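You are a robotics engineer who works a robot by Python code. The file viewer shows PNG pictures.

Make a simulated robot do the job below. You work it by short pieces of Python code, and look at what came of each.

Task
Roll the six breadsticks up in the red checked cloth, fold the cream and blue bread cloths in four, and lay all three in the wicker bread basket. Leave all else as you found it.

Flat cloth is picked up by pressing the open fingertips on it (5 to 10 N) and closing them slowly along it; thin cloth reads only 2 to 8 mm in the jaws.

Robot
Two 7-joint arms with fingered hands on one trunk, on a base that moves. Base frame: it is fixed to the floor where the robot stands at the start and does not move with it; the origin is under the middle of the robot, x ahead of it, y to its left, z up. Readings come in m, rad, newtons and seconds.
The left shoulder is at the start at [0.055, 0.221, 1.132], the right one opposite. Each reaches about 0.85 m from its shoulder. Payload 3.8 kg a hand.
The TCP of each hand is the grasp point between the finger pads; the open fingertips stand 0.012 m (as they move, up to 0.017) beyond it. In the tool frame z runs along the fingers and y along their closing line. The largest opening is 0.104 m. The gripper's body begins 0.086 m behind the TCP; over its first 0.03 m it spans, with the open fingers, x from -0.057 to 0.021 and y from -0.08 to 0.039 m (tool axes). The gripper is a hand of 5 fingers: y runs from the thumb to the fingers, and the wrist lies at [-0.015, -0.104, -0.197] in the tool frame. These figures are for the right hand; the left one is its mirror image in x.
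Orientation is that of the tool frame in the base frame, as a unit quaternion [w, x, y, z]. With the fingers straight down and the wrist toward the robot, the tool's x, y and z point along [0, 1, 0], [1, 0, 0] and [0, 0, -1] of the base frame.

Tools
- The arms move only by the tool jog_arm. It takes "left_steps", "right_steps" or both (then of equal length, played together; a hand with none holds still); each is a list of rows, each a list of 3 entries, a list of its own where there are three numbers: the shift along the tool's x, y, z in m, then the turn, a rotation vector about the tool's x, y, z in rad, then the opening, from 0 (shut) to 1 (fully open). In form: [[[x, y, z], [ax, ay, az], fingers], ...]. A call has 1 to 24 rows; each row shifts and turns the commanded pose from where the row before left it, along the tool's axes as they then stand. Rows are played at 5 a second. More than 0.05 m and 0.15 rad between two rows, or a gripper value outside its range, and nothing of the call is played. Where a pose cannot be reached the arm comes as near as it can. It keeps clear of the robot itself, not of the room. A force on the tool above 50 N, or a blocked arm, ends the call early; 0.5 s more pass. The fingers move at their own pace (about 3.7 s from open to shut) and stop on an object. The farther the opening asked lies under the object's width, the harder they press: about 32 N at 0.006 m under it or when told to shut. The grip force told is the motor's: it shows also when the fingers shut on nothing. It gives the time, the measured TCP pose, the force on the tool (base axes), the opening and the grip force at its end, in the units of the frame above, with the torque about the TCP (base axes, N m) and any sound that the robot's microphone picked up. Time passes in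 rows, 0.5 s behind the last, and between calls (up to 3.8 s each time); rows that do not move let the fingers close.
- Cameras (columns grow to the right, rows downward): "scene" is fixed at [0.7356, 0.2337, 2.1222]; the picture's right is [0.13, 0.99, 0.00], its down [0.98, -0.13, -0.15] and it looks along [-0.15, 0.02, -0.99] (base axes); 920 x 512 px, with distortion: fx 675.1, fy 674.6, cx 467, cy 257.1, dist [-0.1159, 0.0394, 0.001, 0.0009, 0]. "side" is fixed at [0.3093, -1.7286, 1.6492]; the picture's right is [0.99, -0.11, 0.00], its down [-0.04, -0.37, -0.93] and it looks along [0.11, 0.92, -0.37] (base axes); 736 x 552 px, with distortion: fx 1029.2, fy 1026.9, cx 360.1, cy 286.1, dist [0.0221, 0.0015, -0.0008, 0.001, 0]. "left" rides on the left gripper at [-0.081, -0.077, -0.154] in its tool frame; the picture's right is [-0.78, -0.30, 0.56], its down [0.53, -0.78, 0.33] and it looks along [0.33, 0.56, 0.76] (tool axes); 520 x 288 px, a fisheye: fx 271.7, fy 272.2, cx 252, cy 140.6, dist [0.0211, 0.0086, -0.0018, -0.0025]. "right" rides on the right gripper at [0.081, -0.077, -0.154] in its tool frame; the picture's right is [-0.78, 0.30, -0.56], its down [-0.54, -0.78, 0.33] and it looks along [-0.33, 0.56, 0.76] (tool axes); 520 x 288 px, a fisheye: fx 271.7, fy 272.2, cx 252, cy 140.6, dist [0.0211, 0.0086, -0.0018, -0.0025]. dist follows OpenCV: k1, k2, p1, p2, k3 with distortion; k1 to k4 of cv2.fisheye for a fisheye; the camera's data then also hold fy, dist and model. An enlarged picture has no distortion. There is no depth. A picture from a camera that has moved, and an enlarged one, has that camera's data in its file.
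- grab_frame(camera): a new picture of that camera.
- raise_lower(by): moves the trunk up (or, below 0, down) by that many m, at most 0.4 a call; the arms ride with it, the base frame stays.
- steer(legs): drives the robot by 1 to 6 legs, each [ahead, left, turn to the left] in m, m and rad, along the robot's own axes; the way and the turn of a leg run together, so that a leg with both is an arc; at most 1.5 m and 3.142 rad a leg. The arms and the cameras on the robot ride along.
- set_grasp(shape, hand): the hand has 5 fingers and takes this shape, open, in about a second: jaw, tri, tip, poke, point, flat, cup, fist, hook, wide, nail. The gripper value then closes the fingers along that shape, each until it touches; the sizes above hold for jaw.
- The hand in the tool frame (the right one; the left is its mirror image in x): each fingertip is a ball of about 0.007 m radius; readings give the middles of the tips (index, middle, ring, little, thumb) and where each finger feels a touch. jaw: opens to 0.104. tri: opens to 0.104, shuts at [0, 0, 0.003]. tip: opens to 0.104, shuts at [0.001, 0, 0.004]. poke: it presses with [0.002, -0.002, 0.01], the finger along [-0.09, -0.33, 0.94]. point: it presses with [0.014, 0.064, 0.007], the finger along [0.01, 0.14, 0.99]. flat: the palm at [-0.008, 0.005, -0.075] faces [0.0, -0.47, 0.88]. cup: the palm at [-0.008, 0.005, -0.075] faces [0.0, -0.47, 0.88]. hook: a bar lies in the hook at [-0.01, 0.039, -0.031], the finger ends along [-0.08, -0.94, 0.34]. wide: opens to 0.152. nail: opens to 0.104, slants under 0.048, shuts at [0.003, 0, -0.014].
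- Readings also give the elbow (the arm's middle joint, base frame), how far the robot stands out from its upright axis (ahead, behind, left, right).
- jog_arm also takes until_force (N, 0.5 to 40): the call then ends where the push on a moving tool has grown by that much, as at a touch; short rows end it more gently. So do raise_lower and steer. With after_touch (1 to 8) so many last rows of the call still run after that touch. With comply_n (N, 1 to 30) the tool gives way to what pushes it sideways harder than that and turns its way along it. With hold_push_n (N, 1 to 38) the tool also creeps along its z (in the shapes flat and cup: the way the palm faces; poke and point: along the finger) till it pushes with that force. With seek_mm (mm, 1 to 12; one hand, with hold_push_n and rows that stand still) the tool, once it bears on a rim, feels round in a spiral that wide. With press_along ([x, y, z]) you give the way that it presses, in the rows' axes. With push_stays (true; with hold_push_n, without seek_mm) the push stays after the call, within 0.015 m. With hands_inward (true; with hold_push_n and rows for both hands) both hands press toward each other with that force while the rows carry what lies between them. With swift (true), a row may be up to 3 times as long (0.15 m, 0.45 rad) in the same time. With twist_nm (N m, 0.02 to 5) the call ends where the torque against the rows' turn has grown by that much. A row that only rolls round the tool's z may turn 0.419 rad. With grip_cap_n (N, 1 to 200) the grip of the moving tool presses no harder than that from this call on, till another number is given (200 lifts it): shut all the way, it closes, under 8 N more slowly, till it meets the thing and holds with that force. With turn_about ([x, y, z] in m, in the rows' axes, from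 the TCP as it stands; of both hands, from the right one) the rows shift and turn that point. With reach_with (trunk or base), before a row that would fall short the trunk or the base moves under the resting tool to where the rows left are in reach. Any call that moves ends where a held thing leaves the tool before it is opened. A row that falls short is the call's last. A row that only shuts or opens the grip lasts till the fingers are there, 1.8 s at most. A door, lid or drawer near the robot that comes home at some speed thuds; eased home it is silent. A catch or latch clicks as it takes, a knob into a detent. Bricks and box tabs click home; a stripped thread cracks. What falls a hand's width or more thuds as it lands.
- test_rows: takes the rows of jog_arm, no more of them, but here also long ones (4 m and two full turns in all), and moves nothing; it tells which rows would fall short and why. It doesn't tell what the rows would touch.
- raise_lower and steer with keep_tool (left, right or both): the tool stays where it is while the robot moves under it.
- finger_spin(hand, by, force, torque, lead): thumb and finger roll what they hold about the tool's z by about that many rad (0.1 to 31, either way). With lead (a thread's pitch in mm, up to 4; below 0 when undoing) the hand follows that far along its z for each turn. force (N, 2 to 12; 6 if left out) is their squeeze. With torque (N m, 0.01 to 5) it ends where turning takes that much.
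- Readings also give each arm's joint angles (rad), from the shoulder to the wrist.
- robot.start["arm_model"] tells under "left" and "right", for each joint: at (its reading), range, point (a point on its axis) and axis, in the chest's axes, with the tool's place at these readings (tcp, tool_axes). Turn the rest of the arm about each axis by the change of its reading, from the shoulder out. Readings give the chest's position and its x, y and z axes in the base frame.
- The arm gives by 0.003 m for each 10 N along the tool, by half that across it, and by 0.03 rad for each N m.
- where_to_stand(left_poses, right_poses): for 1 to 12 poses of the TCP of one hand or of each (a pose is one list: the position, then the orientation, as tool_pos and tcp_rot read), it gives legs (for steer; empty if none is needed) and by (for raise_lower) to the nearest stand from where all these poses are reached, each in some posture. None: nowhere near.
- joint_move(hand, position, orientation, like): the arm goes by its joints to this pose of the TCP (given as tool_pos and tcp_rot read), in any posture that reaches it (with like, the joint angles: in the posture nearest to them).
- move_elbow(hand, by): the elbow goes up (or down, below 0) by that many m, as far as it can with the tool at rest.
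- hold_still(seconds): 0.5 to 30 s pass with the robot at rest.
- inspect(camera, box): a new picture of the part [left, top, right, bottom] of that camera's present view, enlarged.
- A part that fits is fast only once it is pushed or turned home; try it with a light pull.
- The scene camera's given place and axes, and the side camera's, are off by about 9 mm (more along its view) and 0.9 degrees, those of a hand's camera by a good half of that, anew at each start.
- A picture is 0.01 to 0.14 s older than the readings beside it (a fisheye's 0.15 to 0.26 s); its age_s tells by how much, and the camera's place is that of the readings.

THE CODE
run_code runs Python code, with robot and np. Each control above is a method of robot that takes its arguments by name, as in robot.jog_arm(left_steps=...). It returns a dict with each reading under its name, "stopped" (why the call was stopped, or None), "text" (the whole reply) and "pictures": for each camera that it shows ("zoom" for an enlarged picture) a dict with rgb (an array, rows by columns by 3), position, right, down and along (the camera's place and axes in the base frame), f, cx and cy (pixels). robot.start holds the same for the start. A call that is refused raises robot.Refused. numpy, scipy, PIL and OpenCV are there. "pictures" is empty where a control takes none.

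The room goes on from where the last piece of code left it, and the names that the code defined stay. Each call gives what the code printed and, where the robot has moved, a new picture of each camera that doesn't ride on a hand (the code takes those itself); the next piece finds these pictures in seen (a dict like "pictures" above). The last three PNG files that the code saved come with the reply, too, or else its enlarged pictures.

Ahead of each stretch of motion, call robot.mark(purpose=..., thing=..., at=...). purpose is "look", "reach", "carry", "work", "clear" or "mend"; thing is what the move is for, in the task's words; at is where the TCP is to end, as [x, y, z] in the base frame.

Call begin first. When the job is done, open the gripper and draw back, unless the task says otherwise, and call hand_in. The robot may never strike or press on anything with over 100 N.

Request:
begin()

```text
The code runs in /workdir/runs/start0.
time_s: 0.0
left_tool_pos: [0.4892, 0.3462, 0.9567]
left_tcp_rot: [-0.001, 0.704, 0.71, 0.001]
left_contact_force: [0.0, 0.0, 0.0]
left_ft_torque: [0.0, 0.0, 0.0]
left_finger_gap: 0.1037
left_finger_force: 0.1
left_shape: jaw
left_fingertips: [[-0.0057, 0.058, 0.0037], [0.0117, 0.0591, 0.0035], [0.0286, 0.0602, 0.0001], [0.0426, 0.0569, -0.0183], [0.0, -0.0587, 0.0019]]
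left_joint angles: [0.454, 0.73, 0.166, 2.114, 0.742, -1.733, 0.248]
left_elbow: [0.1458, 0.4191, 0.9349]
right_tool_pos: [0.4857, -0.1019, 1.0121]
right_tcp_rot: [-0.002, 0.706, 0.708, -0.001]
right_contact_force: [0.0, 0.0, 0.0]
right_ft_torque: [0.0, 0.0, 0.0]
right_finger_gap: 0.1037
right_finger_force: 0.1
right_shape: jaw
right_fingertips: [[0.0059, 0.0582, 0.0023], [-0.0111, 0.0589, 0.004], [-0.0281, 0.0591, 0.0002], [-0.0435, 0.0569, -0.0196], [-0.0001, -0.0587, 0.0018]]
right_joint angles: [1.433, 0.754, -1.016, 2.138, -2.201, 1.752, -2.009]
right_elbow: [0.2801, -0.403, 1.0799]
trunk travel left (down, up): [-0.211, 0.245]
robot x, y, heading: [-0.0014, -0.0014, -0.003]
stands out: [0.56, 0.32, 0.49, 0.48]
chest position: [0.016, 0.0002, 1.1377]
chest axes: [[0.9875, 0.0, -0.1579], [0.0, 1.0, 0.0], [0.1579, 0.0, 0.9875]]
at 0 s; pictures: scene, side
```

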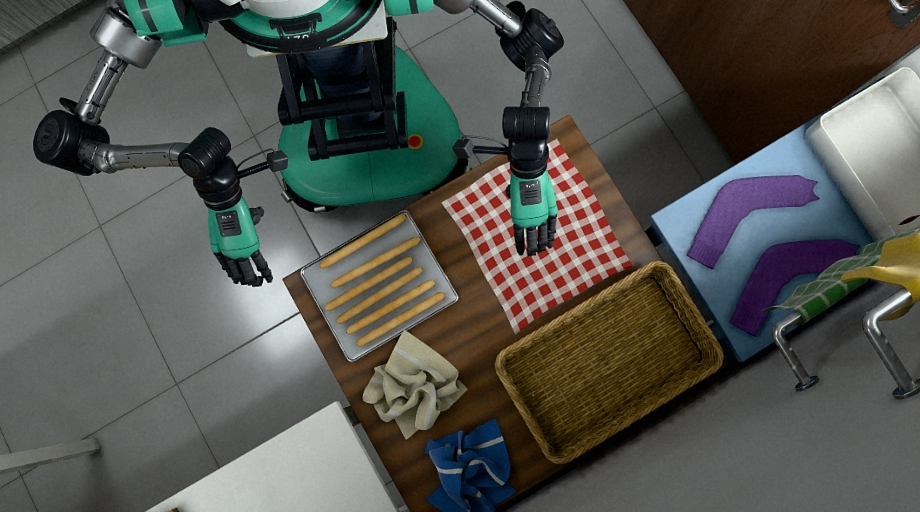

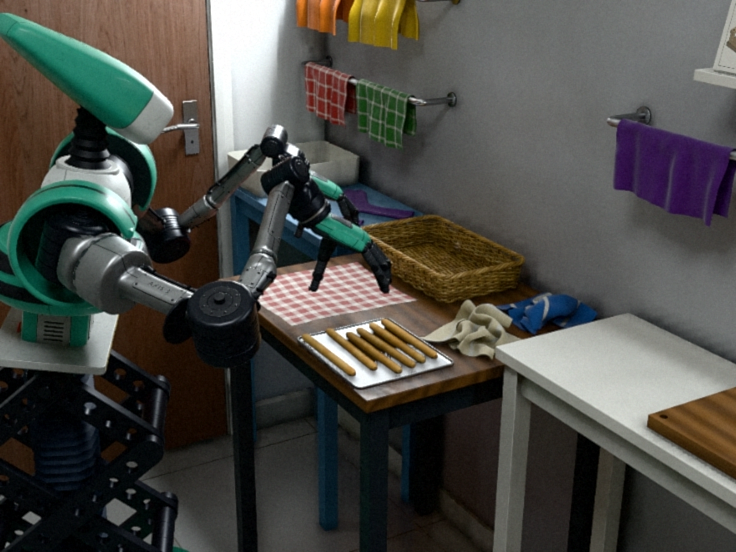

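```python
import json, numpy as np, cv2
from PIL import Image
s=robot.start
print(s.keys())
for k,v in s['pictures'].items():
    print(k,{a:(b if a!='rgb' else b.shape) for a,b in v.items()})
print(s['arm_model'])
print([m for m in dir(robot) if not m.startswith('_')])
r=robot.inspect(camera='scene',box=[270,90,740,512])
print({a:(b if a!='rgb' else b.shape) for a,b in r['pictures']['zoom'].items()})
r2=robot.inspect(camera='side',box=[220,190,640,430])
r3=robot.inspect(camera='scene',box=[340,310,560,512])
```

```text
dict_keys(['stopped', 'text', 'time_s', 'left_tool_pos', 'left_tcp_rot', 'left_contact_force', 'left_ft_torque', 'left_finger_gap', 'left_finger_force', 'left_shape', 'left_fingertips', 'left_joint angles', 'left_elbow', 'right_tool_pos', 'right_tcp_rot', 'right_contact_force', 'right_ft_torque', 'right_finger_gap', 'right_finger_force', 'right_shape', 'right_fingertips', 'right_joint angles', 'right_elbow', 'trunk travel left (down, up)', 'robot x, y, heading', 'stands out', 'chest position', 'chest axes', 'pictures', 'arm_model'])
scene {'position': array([0.7356, 0.2337, 2.1222]), 'right': array([0.1312, 0.9913, 0.    ]), 'down': array([ 0.9805, -0.1298, -0.1478]), 'along': array([-0.1465,  0.0194, -0.989 ]), 'f': 675.1, 'cx': 467.0, 'cy': 257.1, 'fy': 674.6, 'dist': array([-0.1159,  0.0394,  0.001 ,  0.0009,  0.    ]), 'model': 'radial', 'age_s': 0.105, 'rgb': (512, 920, 3)}
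right {'position': array([ 0.4089, -0.0209,  1.1645]), 'right': array([ 0.299 , -0.7768,  0.5541]), 'down': array([-0.7764, -0.5358, -0.332 ]), 'along': array([ 0.5548, -0.331 , -0.7634]), 'f': 271.7, 'cx': 252.0, 'cy': 140.6, 'fy': 272.2, 'dist': array([ 0.0211,  0.0086, -0.0018, -0.0025]), 'model': 'fisheye', 'age_s': 0.213, 'rgb': (288, 520, 3)}
left {'position': array([0.4134, 0.2649, 1.1095]), 'right': array([-0.2883, -0.7764, -0.5604]), 'down': array([-0.781 ,  0.5293, -0.3315]), 'along': array([ 0.554 ,  0.3421, -0.759 ]), 'f': 271.7, 'cx': 252.0, 'cy': 140.6, 'fy': 272.2, 'dist': array([ 0.0211,  0.0086, -0.0018, -0.0025]), 'model': 'fisheye', 'age_s': 0.188, 'rgb': (288, 520, 3)}
side {'position': array([ 0.3093, -1.7286,  1.6492]), 'right': array([ 0.9935, -0.1141,  0.    ]), 'down': array([-0.0426, -0.3711, -0.9276]), 'along': array([ 0.1058,  0.9216, -0.3736]), 'f': 1029.2, 'cx': 360.1, 'cy': 286.1, 'fy': 1026.9, 'dist': array([ 0.0221,  0.0015, -0.0008,  0.001 ,  0.    ]), 'model': 'radial', 'age_s': 0.082, 'rgb': (552, 736, 3)}
{'left': {'at': [0.45448, 0.72867, 0.16563, 2.11342, 0.74246, -1.73346, 0.24801], 'range': [[-1.15192, 2.96706], [-0.40143, 2.56563], [-2.56563, 2.56563], [0.03491, 2.51327], [-2.86234, 2.86234], [-2.00713, 2.00713], [-3.00197, 3.00197]], 'point': [[0.0397, 0.152, 0.0002], [0.0397, 0.221, 0.0002], [0.0684, 0.2794, -0.0585], [0.1602, 0.4192, -0.1797], [0.2388, 0.4129, -0.1045], [0.3611, 0.3597, 0.0743], [0.4007, 0.3601, 0.0362]], 'axis': [[0.0, -1.0, 0.0], [0.8984, 0.0, 0.4393], [-0.3277, -0.666, 0.6701], [0.4366, -0.7358, -0.5177], [-0.5483, 0.2386, -0.8015], [-0.1606, -0.9706, -0.1791], [-0.721, -0.0086, 0.6928]], 'slides': [False, False, False, False, False, False, False], 'tcp': [0.4957, 0.3464, -0.1039], 'tool_axes': [[-0.0098, 0.9999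, 0.0021], [0.9872, 0.0094, 0.1589], [0.1589, 0.0037, -0.9873]]}, 'right': {'at': [1.43361, 0.75328, -1.01561, 2.13855, -2.20138, 1.75283, -2.00852], 'range': [[-1.15192, 2.96706], [-0.40143, 2.56563], [-2.56563, 2.56563], [0.03491, 2.51327], [-2.86234, 2.86234], [-2.00713, 2.00713], [-3.00197, 3.00197]], 'point': [[0.0397, -0.1521, 0.0002], [0.0397, -0.2212, 0.0002], [0.103, -0.2811, -0.0085], [0.2699, -0.4026, -0.0158], [0.3147, -0.3163, 0.0336], [0.3499, -0.1177, 0.1288], [0.3894, -0.1175, 0.0906]], 'axis': [[0.0, -1.0, 0.0], [-0.1365, 0.0, -0.9906], [0.7227, -0.684, -0.0996], [-0.2412, -0.3846, 0.891], [0.1575, 0.8905, 0.427], [-0.6312, 0.4233, -0.65], [0.7184, 0.0032, -0.6956]], 'slides': [False, False, False, False, False, False, False], 'tcp': [0.4836, -0.102, -0.0498], 'tool_axes': [[-0.0028, 1.0, 0.0017], [0.9879, 0.0025, 0.1551], [0.1551, 0.0021, -0.9879]]}}
['Refused', 'start']
{'position': array([0.7356, 0.2337, 2.1222]), 'right': array([0.1312, 0.9913, 0.    ]), 'down': array([ 0.9805, -0.1298, -0.1478]), 'along': array([-0.1465,  0.0194, -0.989 ]), 'f': 793.2, 'cx': 413.1, 'cy': 201.6, 'age_s': 0.105, 'rgb': (511, 920, 3)}
at 0 s; pictures: 002_zoom.png, 003_zoom.png, 004_zoom.png
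```

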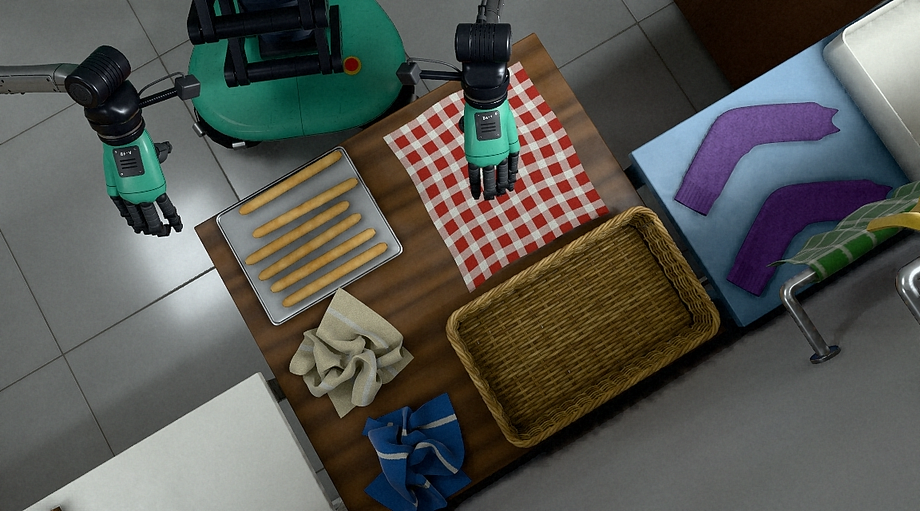

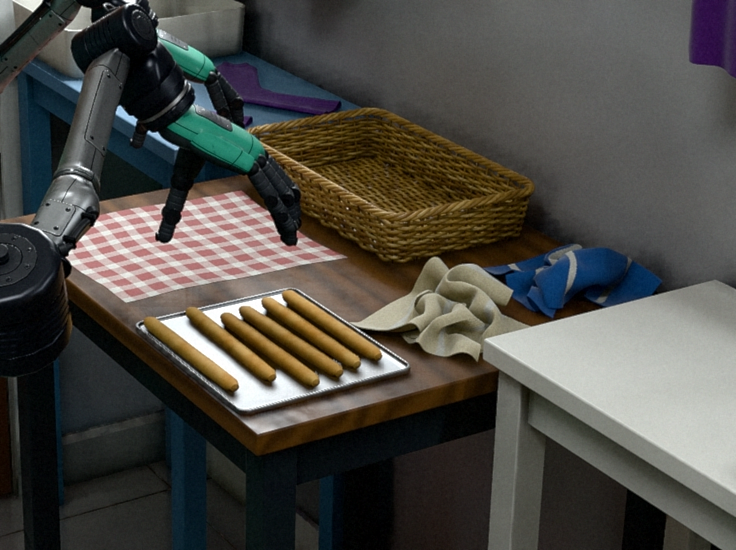

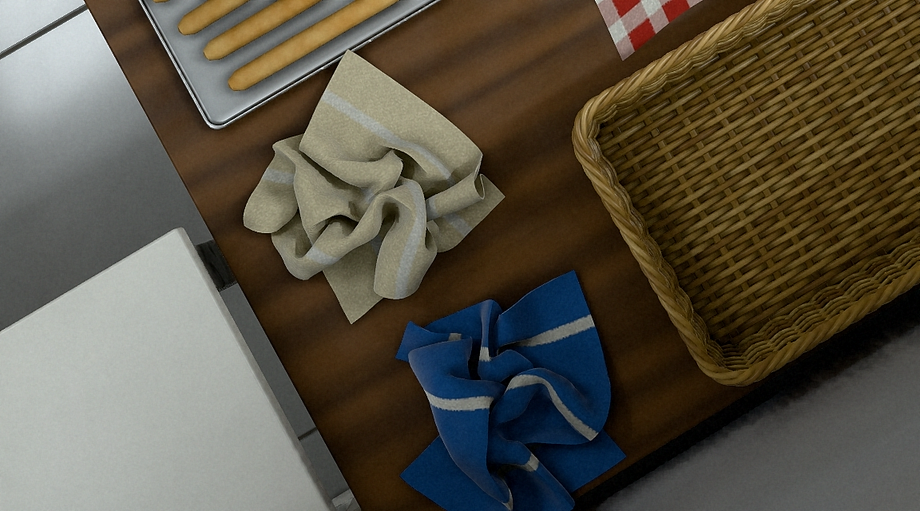

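```python
from scipy.spatial.transform import Rotation as Rot
np.set_printoptions(precision=4,suppress=True,linewidth=160)
def camR(c): return np.array([c['right'],c['down'],c['along']],float)
def Kof(c): return np.array([[c['f'],0,c['cx']],[0,c.get('fy',c['f']),c['cy']],[0,0,1.]])
def ray(c,uv):
    uv=np.array(uv,float).reshape(-1,1,2)
    if c.get('model')=='fisheye': n=cv2.fisheye.undistortPoints(uv,Kof(c),np.array(c['dist'],float))
    elif c.get('model')=='radial': n=cv2.undistortPointsIter(uv,Kof(c),np.array(c['dist'],float),None,None,(3,50,1e-9))
    else: n=cv2.undistortPoints(uv,Kof(c),None)
    n=n.reshape(-1,2); d=np.c_[n,np.ones(len(n))]@camR(c)
    return d/np.linalg.norm(d,axis=1)[:,None]
def onz(c,uv,z):
    d=ray(c,uv); p=np.array(c['position']); t=(z-p[2])/d[:,2]
    return np.squeeze(p+d*t[:,None])
def proj(c,P):
    P=np.array(P,float).reshape(-1,3); q=(P-np.array(c['position']))@camR(c).T
    if c.get('model')=='fisheye':
        uv,_=cv2.fisheye.projectPoints(q.reshape(-1,1,3),np.zeros(3),np.zeros(3),Kof(c),np.array(c['dist'],float))
    else:
        uv,_=cv2.projectPoints(q.reshape(-1,1,3),np.zeros(3),np.zeros(3),Kof(c),np.array(c['dist'],float) if c.get('model')=='radial' else None)
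    return np.squeeze(uv.reshape(-1,2))
def tri(*cu):
    A=np.zeros((3,3));b=np.zeros(3);L=[]
    for c,uv in cu:
        d=ray(c,uv)[0];M=np.eye(3)-np.outer(d,d);p=np.array(c['position']);A+=M;b+=M@p;L.append((M,p))
    X=np.linalg.solve(A,b)
    return X,[round(float(np.linalg.norm(M@(X-p))),4) for M,p in L]
Z1=r['pictures']['zoom'];Z2=r2['pictures']['zoom'];Z3=r3['pictures']['zoom']
print('table near right',tri((Z1,(195,227)),(Z2,(257,434))))
print('check near right',tri((Z1,(383,137)),(Z2,(127,302))))
print('check far right',tri((Z1,(470,292)),(Z2,(347,257))))
print('check far left',tri((Z1,(609,211)),(Z2,(241,190))))
print('cream corner',tri((Z3,(349,49)),(Z2,(353,323))))
print('white table corner',tri((Z3,(182,228)),(Z2,(485,340))))
for n in ['left','right']:
    Image.fromarray(s['pictures'][n]['rgb']).resize((1040,576),Image.LANCZOS).save(f'{n}0.png')
```

```text
table near right (array([ 0.5182, -0.1142,  0.7716]), [0.012, 0.012])
check near right (array([0.4039, 0.2248, 0.7723]), [0.0119, 0.0119])
check far right (array([0.6883, 0.338 , 0.7713]), [0.0135, 0.0135])
check far left (array([0.5826, 0.5952, 0.7687]), [0.0131, 0.0131])
cream corner (array([0.6553, 0.1205, 0.7818]), [0.0102, 0.0102])
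white table corner (array([ 0.775 , -0.0183,  0.8202]), [0.0112, 0.0112])
at 0 s; pictures: left0.png, right0.png
```

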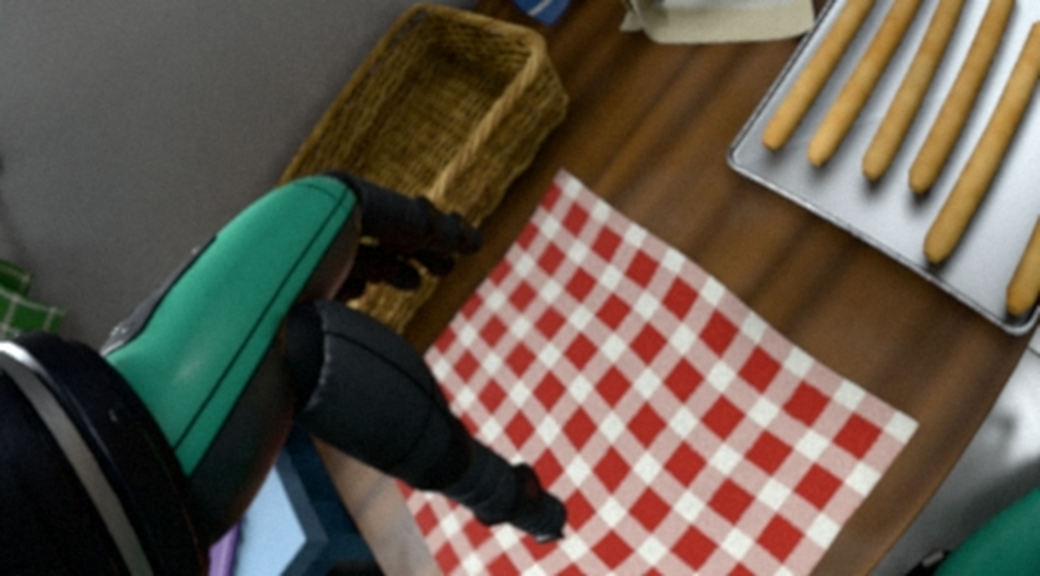

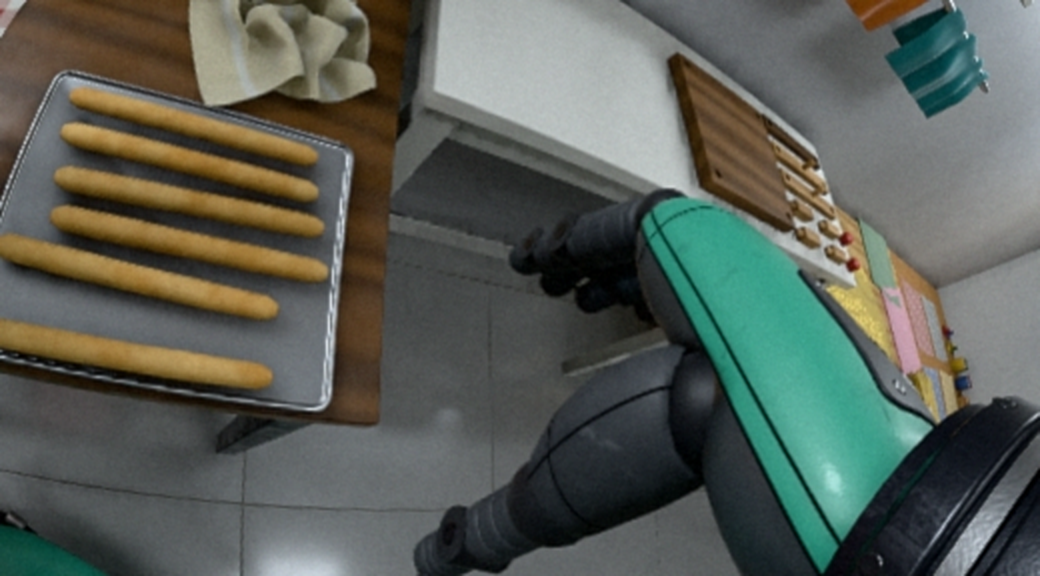

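```python
def zoom(cam,box,name=None):
    z=robot.inspect(camera=cam,box=[int(b) for b in box])['pictures']['zoom']
    if name: Image.fromarray(z['rgb']).save(name)
    return z
Za=zoom('scene',[180,190,470,370],'za.png')
Zb=zoom('scene',[420,100,700,340],'zb.png')
Zc=zoom('side',[260,220,480,400],'zc.png')
def Rq(q): return Rot.from_quat([q[1],q[2],q[3],q[0]]).as_matrix()
def tips(s,h): return np.array(s[h+'_tool_pos'])+np.array(s[h+'_fingertips'])@Rq(s[h+'_tcp_rot']).T
for h in ['left','right']:
    print(h,tips(s,h)); 
    for Z in (Za,Zb,Zc): print(proj(Z,tips(s,h)).round(0).tolist())
```

```text
left [[0.5472 0.341  0.953 ]
 [0.5482 0.3584 0.9532]
 [0.5492 0.3753 0.9567]
 [0.5457 0.3892 0.9751]
 [0.4305 0.3457 0.9548]]
[[992.0, 150.0], [1019.0, 148.0], [1047.0, 145.0], [1071.0, 132.0], [974.0, -29.0]]
[[358.0, 305.0], [379.0, 303.0], [400.0, 301.0], [418.0, 291.0], [345.0, 169.0]]
[[338.0, 12.0], [337.0, 4.0], [335.0, -8.0], [328.0, -39.0], [171.0, 14.0]]
right [[ 0.5439 -0.0958  1.0096]
 [ 0.5446 -0.1128  1.0078]
 [ 0.5449 -0.1298  1.0116]
 [ 0.5428 -0.1453  1.0314]
 [ 0.427  -0.1022  1.0105]]
[[277.0, 223.0], [250.0, 228.0], [219.0, 231.0], [181.0, 227.0], [250.0, 35.0]]
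[[-181.0, 359.0], [-202.0, 363.0], [-225.0, 366.0], [-253.0, 363.0], [-202.0, 218.0]]
[[421.0, 162.0], [426.0, 176.0], [431.0, 180.0], [432.0, 157.0], [215.0, 173.0]]
at 0 s; pictures: za.png, zb.png, zc.png
```

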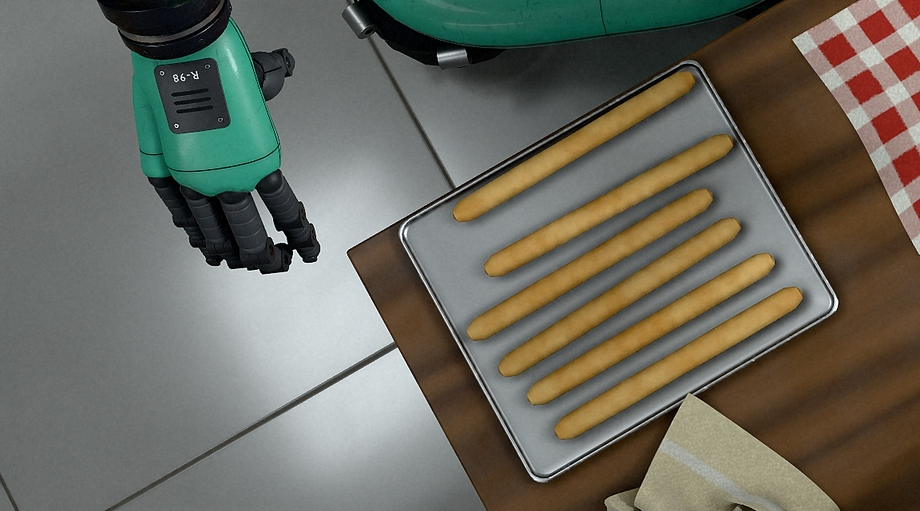

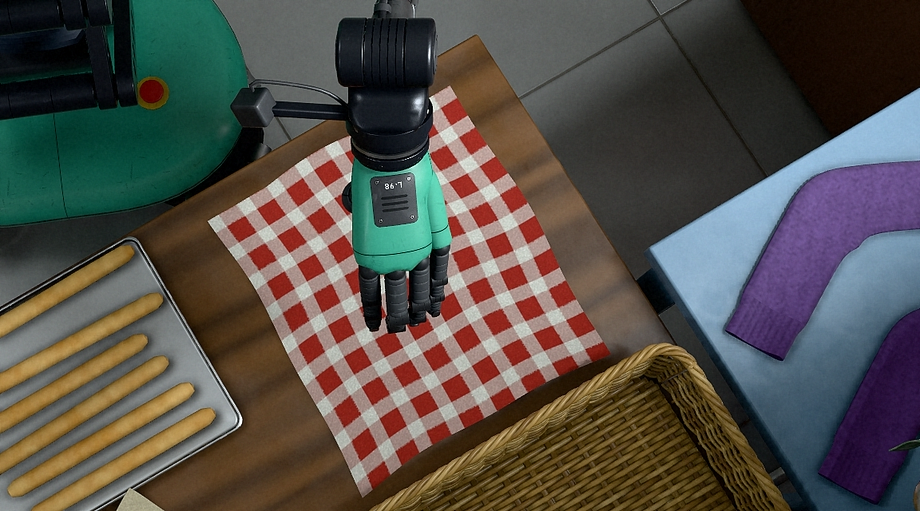

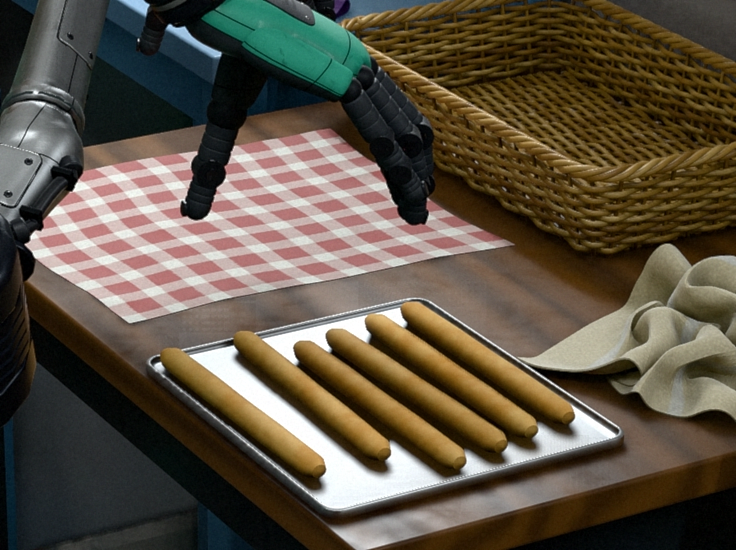

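```python
from scipy.optimize import least_squares
L0=s['pictures']['left'];R0=s['pictures']['right']
def h(u,v): return (u/2-0.25,v/2-0.25)
obs={
'chk_nr':[('scene',Za,(793,40)),('scene',Zb,(208,221)),('side',Zc,(130,323)),('left',L0,h(918,425))],
'chk_fr':[('scene',Zb,(363,497)),('side',Zc,(515,244)),('left',L0,h(562,168))],
'chk_fl':[('scene',Zb,(610,355)),('side',Zc,(330,128))],
'tab_nr':[('scene',Za,(347,252)),('side',Z2,(257,434)),('right',R0,h(379,424))],
'cream':[('scene',Za,(690,393)),('side',Zc,(521,360)),('right',R0,h(206,106))],
's1r':[('scene',Za,(456,215)),('side',Zc,(320,470)),('right',R0,h(271,376))],
's2r':[('scene',Za,(487,269)),('side',Zc,(385,455)),('right',R0,h(278,309))],
's3r':[('scene',Za,(470,332)),('side',Zc,(461,463)),('right',R0,h(326,271))],
's4r':[('scene',Za,(501,369)),('side',Zc,(502,447)),('right',R0,h(323,227))],
's5r':[('scene',Za,(530,397)),('side',Zc,(533,432)),('right',R0,h(318,193))],
's6r':[('scene',Za,(558,431)),('side',Zc,(570,418)),('right',R0,h(318,156))],
's1l':[('scene',Za,(693,78)),('left',L0,h(1013,311)),('side',Zc,(166,355))],
's2l':[('scene',Za,(731,143)),('left',L0,h(932,259)),('side',Zc,(240,338))],
's3l':[('scene',Za,(711,196)),('left',L0,h(917,191)),('right',R0,h(53,215))],
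's4l':[('scene',Za,(739,226)),('left',L0,h(869,177)),('right',R0,h(56,177))],
's5l':[('scene',Za,(773,261)),('left',L0,h(815,162)),('right',R0,h(63,133))],
's6l':[('scene',Za,(801,295)),('left',L0,h(770,146)),('right',R0,h(71,96))],
'white':[('scene',Z3,(182,228)),('side',Z2,(485,340)),('right',R0,h(432,92))],
}
tl=tips(s,'left');tr=tips(s,'right')
known=[('side',Zc,(197,208),tr[4]),('side',Zc,(415,213),tr[2]),('side',Zc,(148,45),tl[4]),('scene',Zb,(372,323),tl[0]),('scene',Za,(308,252),tr[0]),('scene',Za,(278,262),tr[1]),('scene',Zb,(395,323),tl[1])]
names=['scene','side','left','right']
def adj(c,p):
    c=dict(c);Rm=camR(c);dR=Rot.from_rotvec(p[3:]).as_matrix()
    c['position']=np.array(c['position'])+p[:3]@Rm
    Rn=dR@Rm;c['right'],c['down'],c['along']=Rn
    return c
def solve(obs,known):
    keys=list(obs);X0=np.array([tri(*[(c,uv) for _,c,uv in obs[k]])[0] for k in keys])
    def res(x):
        P={n:x[6*i:6*i+6] for i,n in enumerate(names)};X=x[24:].reshape(-1,3);o=[]
        for k,Xk in zip(keys,X):
            for n,c,uv in obs[k]:
                cc=adj(c,P[n]);d=np.linalg.norm(Xk-cc['position'])
                o+=list((proj(cc,Xk)-uv)/c['f']*d/0.001)
        for n,c,uv,Xk in known:
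            cc=adj(c,P[n]);d=np.linalg.norm(Xk-cc['position'])
            o+=list((proj(cc,Xk)-uv)/c['f']*d/0.003)
        for n in names:
            k=1 if n in('scene','side') else 0.6
            o+=list(P[n][:3]/(np.array([.005,.005,.008])*k))+list(P[n][3:]/(0.009*k))
        # table level
        zs=[X[keys.index(k)][2] for k in ['chk_nr','chk_fr','chk_fl','tab_nr']]
        o+=list((np.array(zs)-np.mean(zs))/0.001)
        return np.array(o)
    f=least_squares(res,np.r_[np.zeros(24),X0.ravel()],loss='soft_l1')
    return {n:f.x[6*i:6*i+6] for i,n in enumerate(names)},dict(zip(keys,f.x[24:].reshape(-1,3))),f
CAL,PT,f=solve(obs,known)
for k in CAL: print(k,CAL[k])
for k in PT: print(k,PT[k])
print(f.fun.round(1))
```

```text
scene [-0.0028 -0.0067 -0.0144 -0.008   0.0086 -0.0004]
side [-0.0028 -0.005   0.011  -0.0076 -0.0072 -0.0022]
left [ 0.0032  0.0056 -0.0109  0.0061 -0.0024 -0.0009]
right [ 0.0007 -0.0026  0.0036 -0.0026 -0.0007 -0.0061]
chk_nr [0.4038 0.2114 0.8039]
chk_fr [0.6853 0.3226 0.8027]
chk_fl [0.5831 0.5748 0.8031]
tab_nr [ 0.5146 -0.1266  0.8028]
cream [0.6497 0.1072 0.8105]
s1r [ 0.5022 -0.0438  0.8151]
s2r [ 0.544  -0.026   0.8141]
s3r [ 0.5874 -0.0419  0.814 ]
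s4r [ 0.6159 -0.023   0.8139]
s5r [ 0.6382 -0.0051  0.8139]
s6r [0.6648 0.0119 0.8144]
s1l [0.4239 0.1364 0.8134]
s2l [0.4736 0.1579 0.8131]
s3l [0.5114 0.1385 0.8106]
s4l [0.5352 0.1561 0.8096]
s5l [0.5637 0.1767 0.8097]
s6l [0.5903 0.1935 0.8113]
white [ 0.7687 -0.0313  0.8473]
[ 0.2  0.2  0.4  0.8 -0.5  0.6  0.5  0.2  0.1 -0.6  0.2 -0.1 -0.1 -0.4  0.  -0.4  0.4  0.1  0.2 -1.7  0.1  0.1  0.7 -0.6 -0.1  0.3 -1.2  0.4  0.2 -0.6  0.1
  0.4 -0.2 -0.1 -0.   0.2 -0.1  0.7 -0.  -0.3 -0.4  0.5  0.5  1.  -0.4 -0.4  0.2  0.8  0.1  0.6 -0.1 -0.4 -0.1  0.8 -0.3  0.6 -0.1 -0.2 -0.5  0.2 -0.4  1.
  0.2 -0.7 -1.3  0.9  0.3 -0.4  0.3 -0.   0.6  0.2  0.1 -1.8 -0.3 -0.6  0.2  0.4 -0.  -0.  -0.4 -0.4 -0.2  0.4  0.2 -0.4  0.3  0.4  0.7 -0.5 -0.2 -0.   0.2
  0.5  0.2 -0.5 -0.3 -0.5 -0.1  0.8  0.9 -0.5 -0.8 -0.4  0.1  0.7 -0.4 -3.1 -0.1 -0.3 -0.1  0.1  0.7 -0.1  0.2  0.3 -0.4 -0.8  0.3 -1.8 -0.5 -0.2 -0.6 -1.3
 -1.8 -0.9  1.  -0.  -0.6 -1.   1.4 -0.8 -0.8 -0.2  1.1  1.9 -2.3  1.1 -0.4 -0.2  0.2 -0.9  0.7 -0.5 -0.1 -1.1  0.8 -0.4 -0.  -0.3]
at 0 s; pictures: none, as the robot has not moved
```

```python
ZT=0.803
def C(c,n): return adj(c,CAL[n])
A=onz(C(Za,'scene'),(347,252),ZT);B=onz(C(Zb,'scene'),(476,35),ZT)
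Cc=onz(C(Z3,'scene'),(361,510),ZT)
print(A,B,Cc,np.linalg.norm(B-A),np.degrees(np.arctan2(*(B-A)[1::-1]))-90,np.degrees(np.arctan2(*(Cc-A)[1::-1])))
TH=np.arctan2(*(B-A)[1::-1])-np.pi/2
O=A.copy();O[2]=0
RT=Rot.from_euler('z',TH).as_matrix()
def W(p): return np.array(p,float)@RT.T+O     # table (a ahead, b left, z) -> base
def T(P): return (np.array(P,float)-O)@RT
def topview(c,z=None,a=(-0.1,0.7),b=(-0.15,0.9),res=0.001,name='top.png',grid=0.05,marks=()):
    z=ZT if z is None else z
    aa=np.arange(a[1],a[0],-res);bb=np.arange(b[1],b[0],-res)
    Bm,Am=np.meshgrid(bb,aa)
    P=W(np.c_[Am.ravel(),Bm.ravel(),np.full(Am.size,z)])
    q=(P-np.array(c['position']))@camR(c).T
    x=q[:,0]/q[:,2];y=q[:,1]/q[:,2]
    if c.get('model')=='radial':
        k1,k2,p1,p2,k3=c['dist'];r2=x*x+y*y;f=1+k1*r2+k2*r2**2+k3*r2**3
        x,y=x*f+2*p1*x*y+p2*(r2+2*x*x),y*f+p1*(r2+2*y*y)+2*p2*x*y
    elif c.get('model')=='fisheye':
        k=c['dist'];rr=np.hypot(q[:,0],q[:,1]);th=np.arctan2(rr,q[:,2]);td=th*(1+k[0]*th**2+k[1]*th**4+k[2]*th**6+k[3]*th**8)
        x=q[:,0]/rr*td;y=q[:,1]/rr*td;x[th>1.4]=-9
    u=(x*c['f']+c['cx']).reshape(Am.shape).astype('f');v=(y*c.get('fy',c['f'])+c['cy']).reshape(Am.shape).astype('f')
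    im=cv2.remap(np.ascontiguousarray(c['rgb']),u,v,cv2.INTER_CUBIC)
    raw=im.copy()
    if grid:
        ov=im.copy()
        for g in np.arange(np.ceil(a[0]/grid)*grid,a[1],grid):
            yy=int(round((a[1]-g)/res));cv2.line(ov,(0,yy),(im.shape[1],yy),(0,255,255),1)
        for g in np.arange(np.ceil(b[0]/grid)*grid,b[1],grid):
            xx=int(round((b[1]-g)/res));cv2.line(ov,(xx,0),(xx,im.shape[0]),(0,255,255),1)
        im=cv2.addWeighted(ov,0.3,im,0.7,0)
        for g in np.arange(np.ceil(a[0]/grid)*grid,a[1],grid):
            cv2.putText(im,f'{g:.2f}',(2,int((a[1]-g)/res)-2),0,0.4,(255,255,0),1)
        for g in np.arange(np.ceil(b[0]/grid)*grid,b[1],grid):
            cv2.putText(im,f'{g:.2f}',(int((b[1]-g)/res)+2,12),0,0.4,(255,255,0),1)
    for m in marks: cv2.circle(im,(int((b[1]-m[1])/res),int((a[1]-m[0])/res)),4,(255,0,255),1)
    if name: Image.fromarray(im).save(name)
    return raw
topview(C(Z1,'scene'))
for k in PT: print(k,T(PT[k]))
print('robot',T([0,0,0]),TH)
```

```text
[ 0.5162 -0.1269  0.803 ] [0.2507 0.4974 0.803 ] [0.9986 0.0752 0.803 ] 0.6784209192004663 23.0427414901544 22.724111796715025
chk_nr [0.029  0.3552 0.8039]
chk_fr [0.3315 0.3474 0.8027]
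chk_fl [0.3362 0.6195 0.8031]
tab_nr [-0.0014  0.0009  0.8028]
cream [0.2144 0.1631 0.8105]
s1r [0.0197 0.0819 0.8151]
s2r [0.065  0.0819 0.8141]
s3r [0.0988 0.0503 0.814 ]
s4r [0.1324 0.0565 0.8139]
s5r [0.1599 0.0643 0.8139]
s6r [0.191  0.0696 0.8144]
s1l [0.0181 0.2784 0.8134]
s2l [0.0722 0.2787 0.8131]
s3l [0.0994 0.2461 0.8106]
s4l [0.1282 0.2529 0.8096]
s5l [0.1626 0.2608 0.8097]
s6l [0.1936 0.2658 0.8113]
white [ 0.2697 -0.0109  0.8473]
robot [-0.4254  0.3188  0.    ] 0.4021717076890987
at 0 s; pictures: top.png
```

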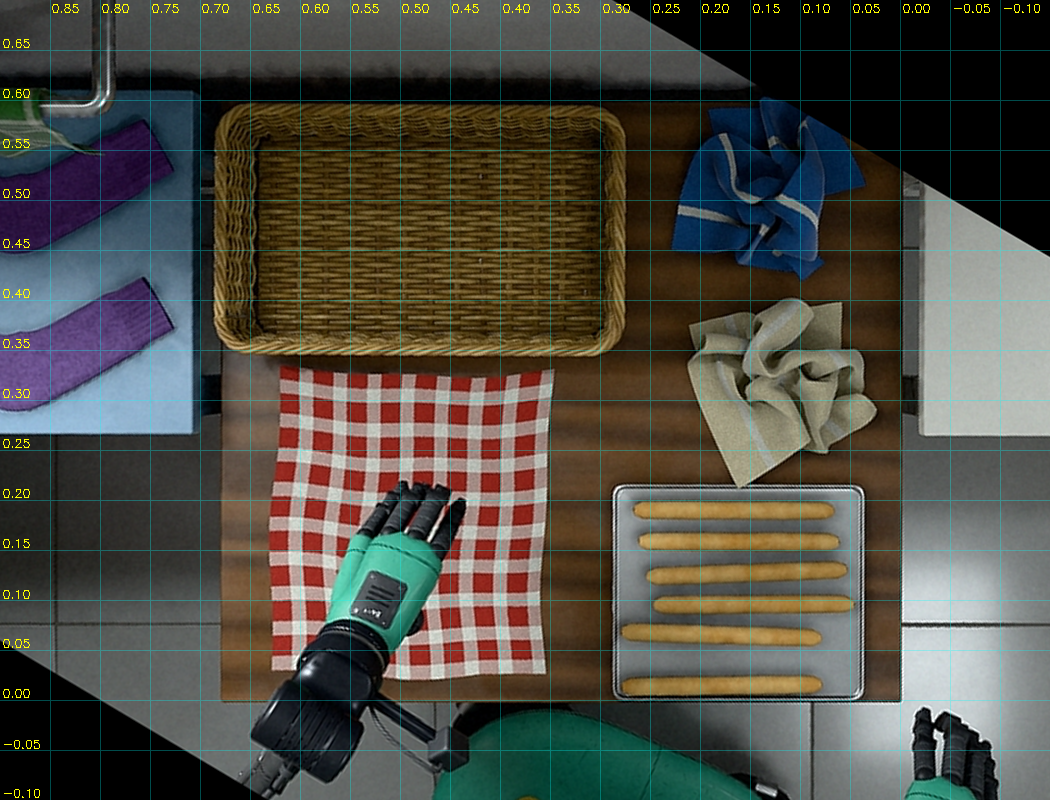

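```python
S=dict(s)
def upd(r):
    global S
    for k,v in r.items():
        if k not in('pictures',): S[k]=v
    return r
R0t=np.array([[0,1,0],[1,0,0],[0,0,-1.]]).T   # columns: tool x,y,z in table frame
def ori(yaw=0,pitch=0,roll=0):
    # yaw about up (deg, + = fingers to the left); pitch + = wrist goes forward (tool z points back); roll + = wrist goes to the right
    return RT@Rot.from_euler('z',yaw,degrees=True).as_matrix()@Rot.from_euler('x',roll,degrees=True).as_matrix()@Rot.from_euler('y',pitch,degrees=True).as_matrix()@R0t
def quat(Rm):
    q=Rot.from_matrix(Rm).as_quat();return [float(q[3]),float(q[0]),float(q[1]),float(q[2])]
def pose(a,b,hh,yaw=0,pitch=0,roll=0): return W([a,b,ZT+hh]),ori(yaw,pitch,roll)
def pl(p): return [float(x) for x in p[0]]+quat(p[1])
print(ori(0,30).T@RT)
for nm,lp,rp in [
 ('sticks',None,[pose(.02,.18,.01),pose(.19,.17,.01),pose(.12,.49,.01)]),
 ('roll',[pose(.04,.6,.01),pose(.3,.6,.01),pose(.15,.58,.03,0,45),pose(.15,.58,.03,0,-30)],[pose(.04,.38,.01),pose(.3,.38,.01),pose(.15,.4,.03,0,45),pose(.15,.4,.03,0,-30)]),
 ('basket',[pose(.5,.58,.04,0,-15)],[pose(.5,.38,.04,0,-15)]),
 ('blue',None,[pose(.46,.22,.01),pose(.5,.06,.01)]),
 ]:
    kw={}
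    if lp: kw['left_poses']=[pl(p) for p in lp]
    if rp: kw['right_poses']=[pl(p) for p in rp]
    print(nm,robot.where_to_stand(**kw)['text'])
print(robot.test_rows(right_steps=[[[0,0,0.1],[0,0,0],1]]))
print('basket rim',[T(tri((C(Z1,'scene'),p),(C(Z2,'side'),q))[0]) for p,q in [((452,322),(392,218)),((521,440),(530,184)),((714,322),(375,112))]])
Zd=zoom('side',[0,250,400,552],'zd.png')
```

```text
[[ 0.     1.     0.   ]
 [ 0.866 -0.    -0.5  ]
 [-0.5   -0.    -0.866]]
sticks legs: [[0.15, 0.075, 0.0]]
by: 0.0
roll legs: [[0.0, 0.3, 0.0], [0.0, 0.0, 0.262]]
by: 0.0
basket legs: [[0.225, 0.075, 0.0], [0.0, 0.0, 0.524]]
by: -0.1
blue legs: [[0.225, 0.075, 0.0], [0.0, 0.0, 0.524]]
by: -0.1
{'stopped': None, 'text': 'every row is in reach\nright fingertips at the last pose, as now bent (base frame): [[0.543, -0.096, 0.909], [0.544, -0.113, 0.908], [0.544, -0.13, 0.912], [0.543, -0.145, 0.931], [0.426, -0.102, 0.911]]', 'every row is in reach': '', 'right fingertips at the last pose, as now bent (base frame)': [[0.543, -0.096, 0.909], [0.544, -0.113, 0.908], [0.544, -0.13, 0.912], [0.543, -0.145, 0.931], [0.426, -0.102, 0.911]], 'pictures': {}}
basket rim [array([0.3576, 0.293 , 0.8675]), array([0.5656, 0.2915, 0.8738]), array([0.5683, 0.6471, 0.8703])]
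at 0 s; pictures: scene, side, zd.png
```

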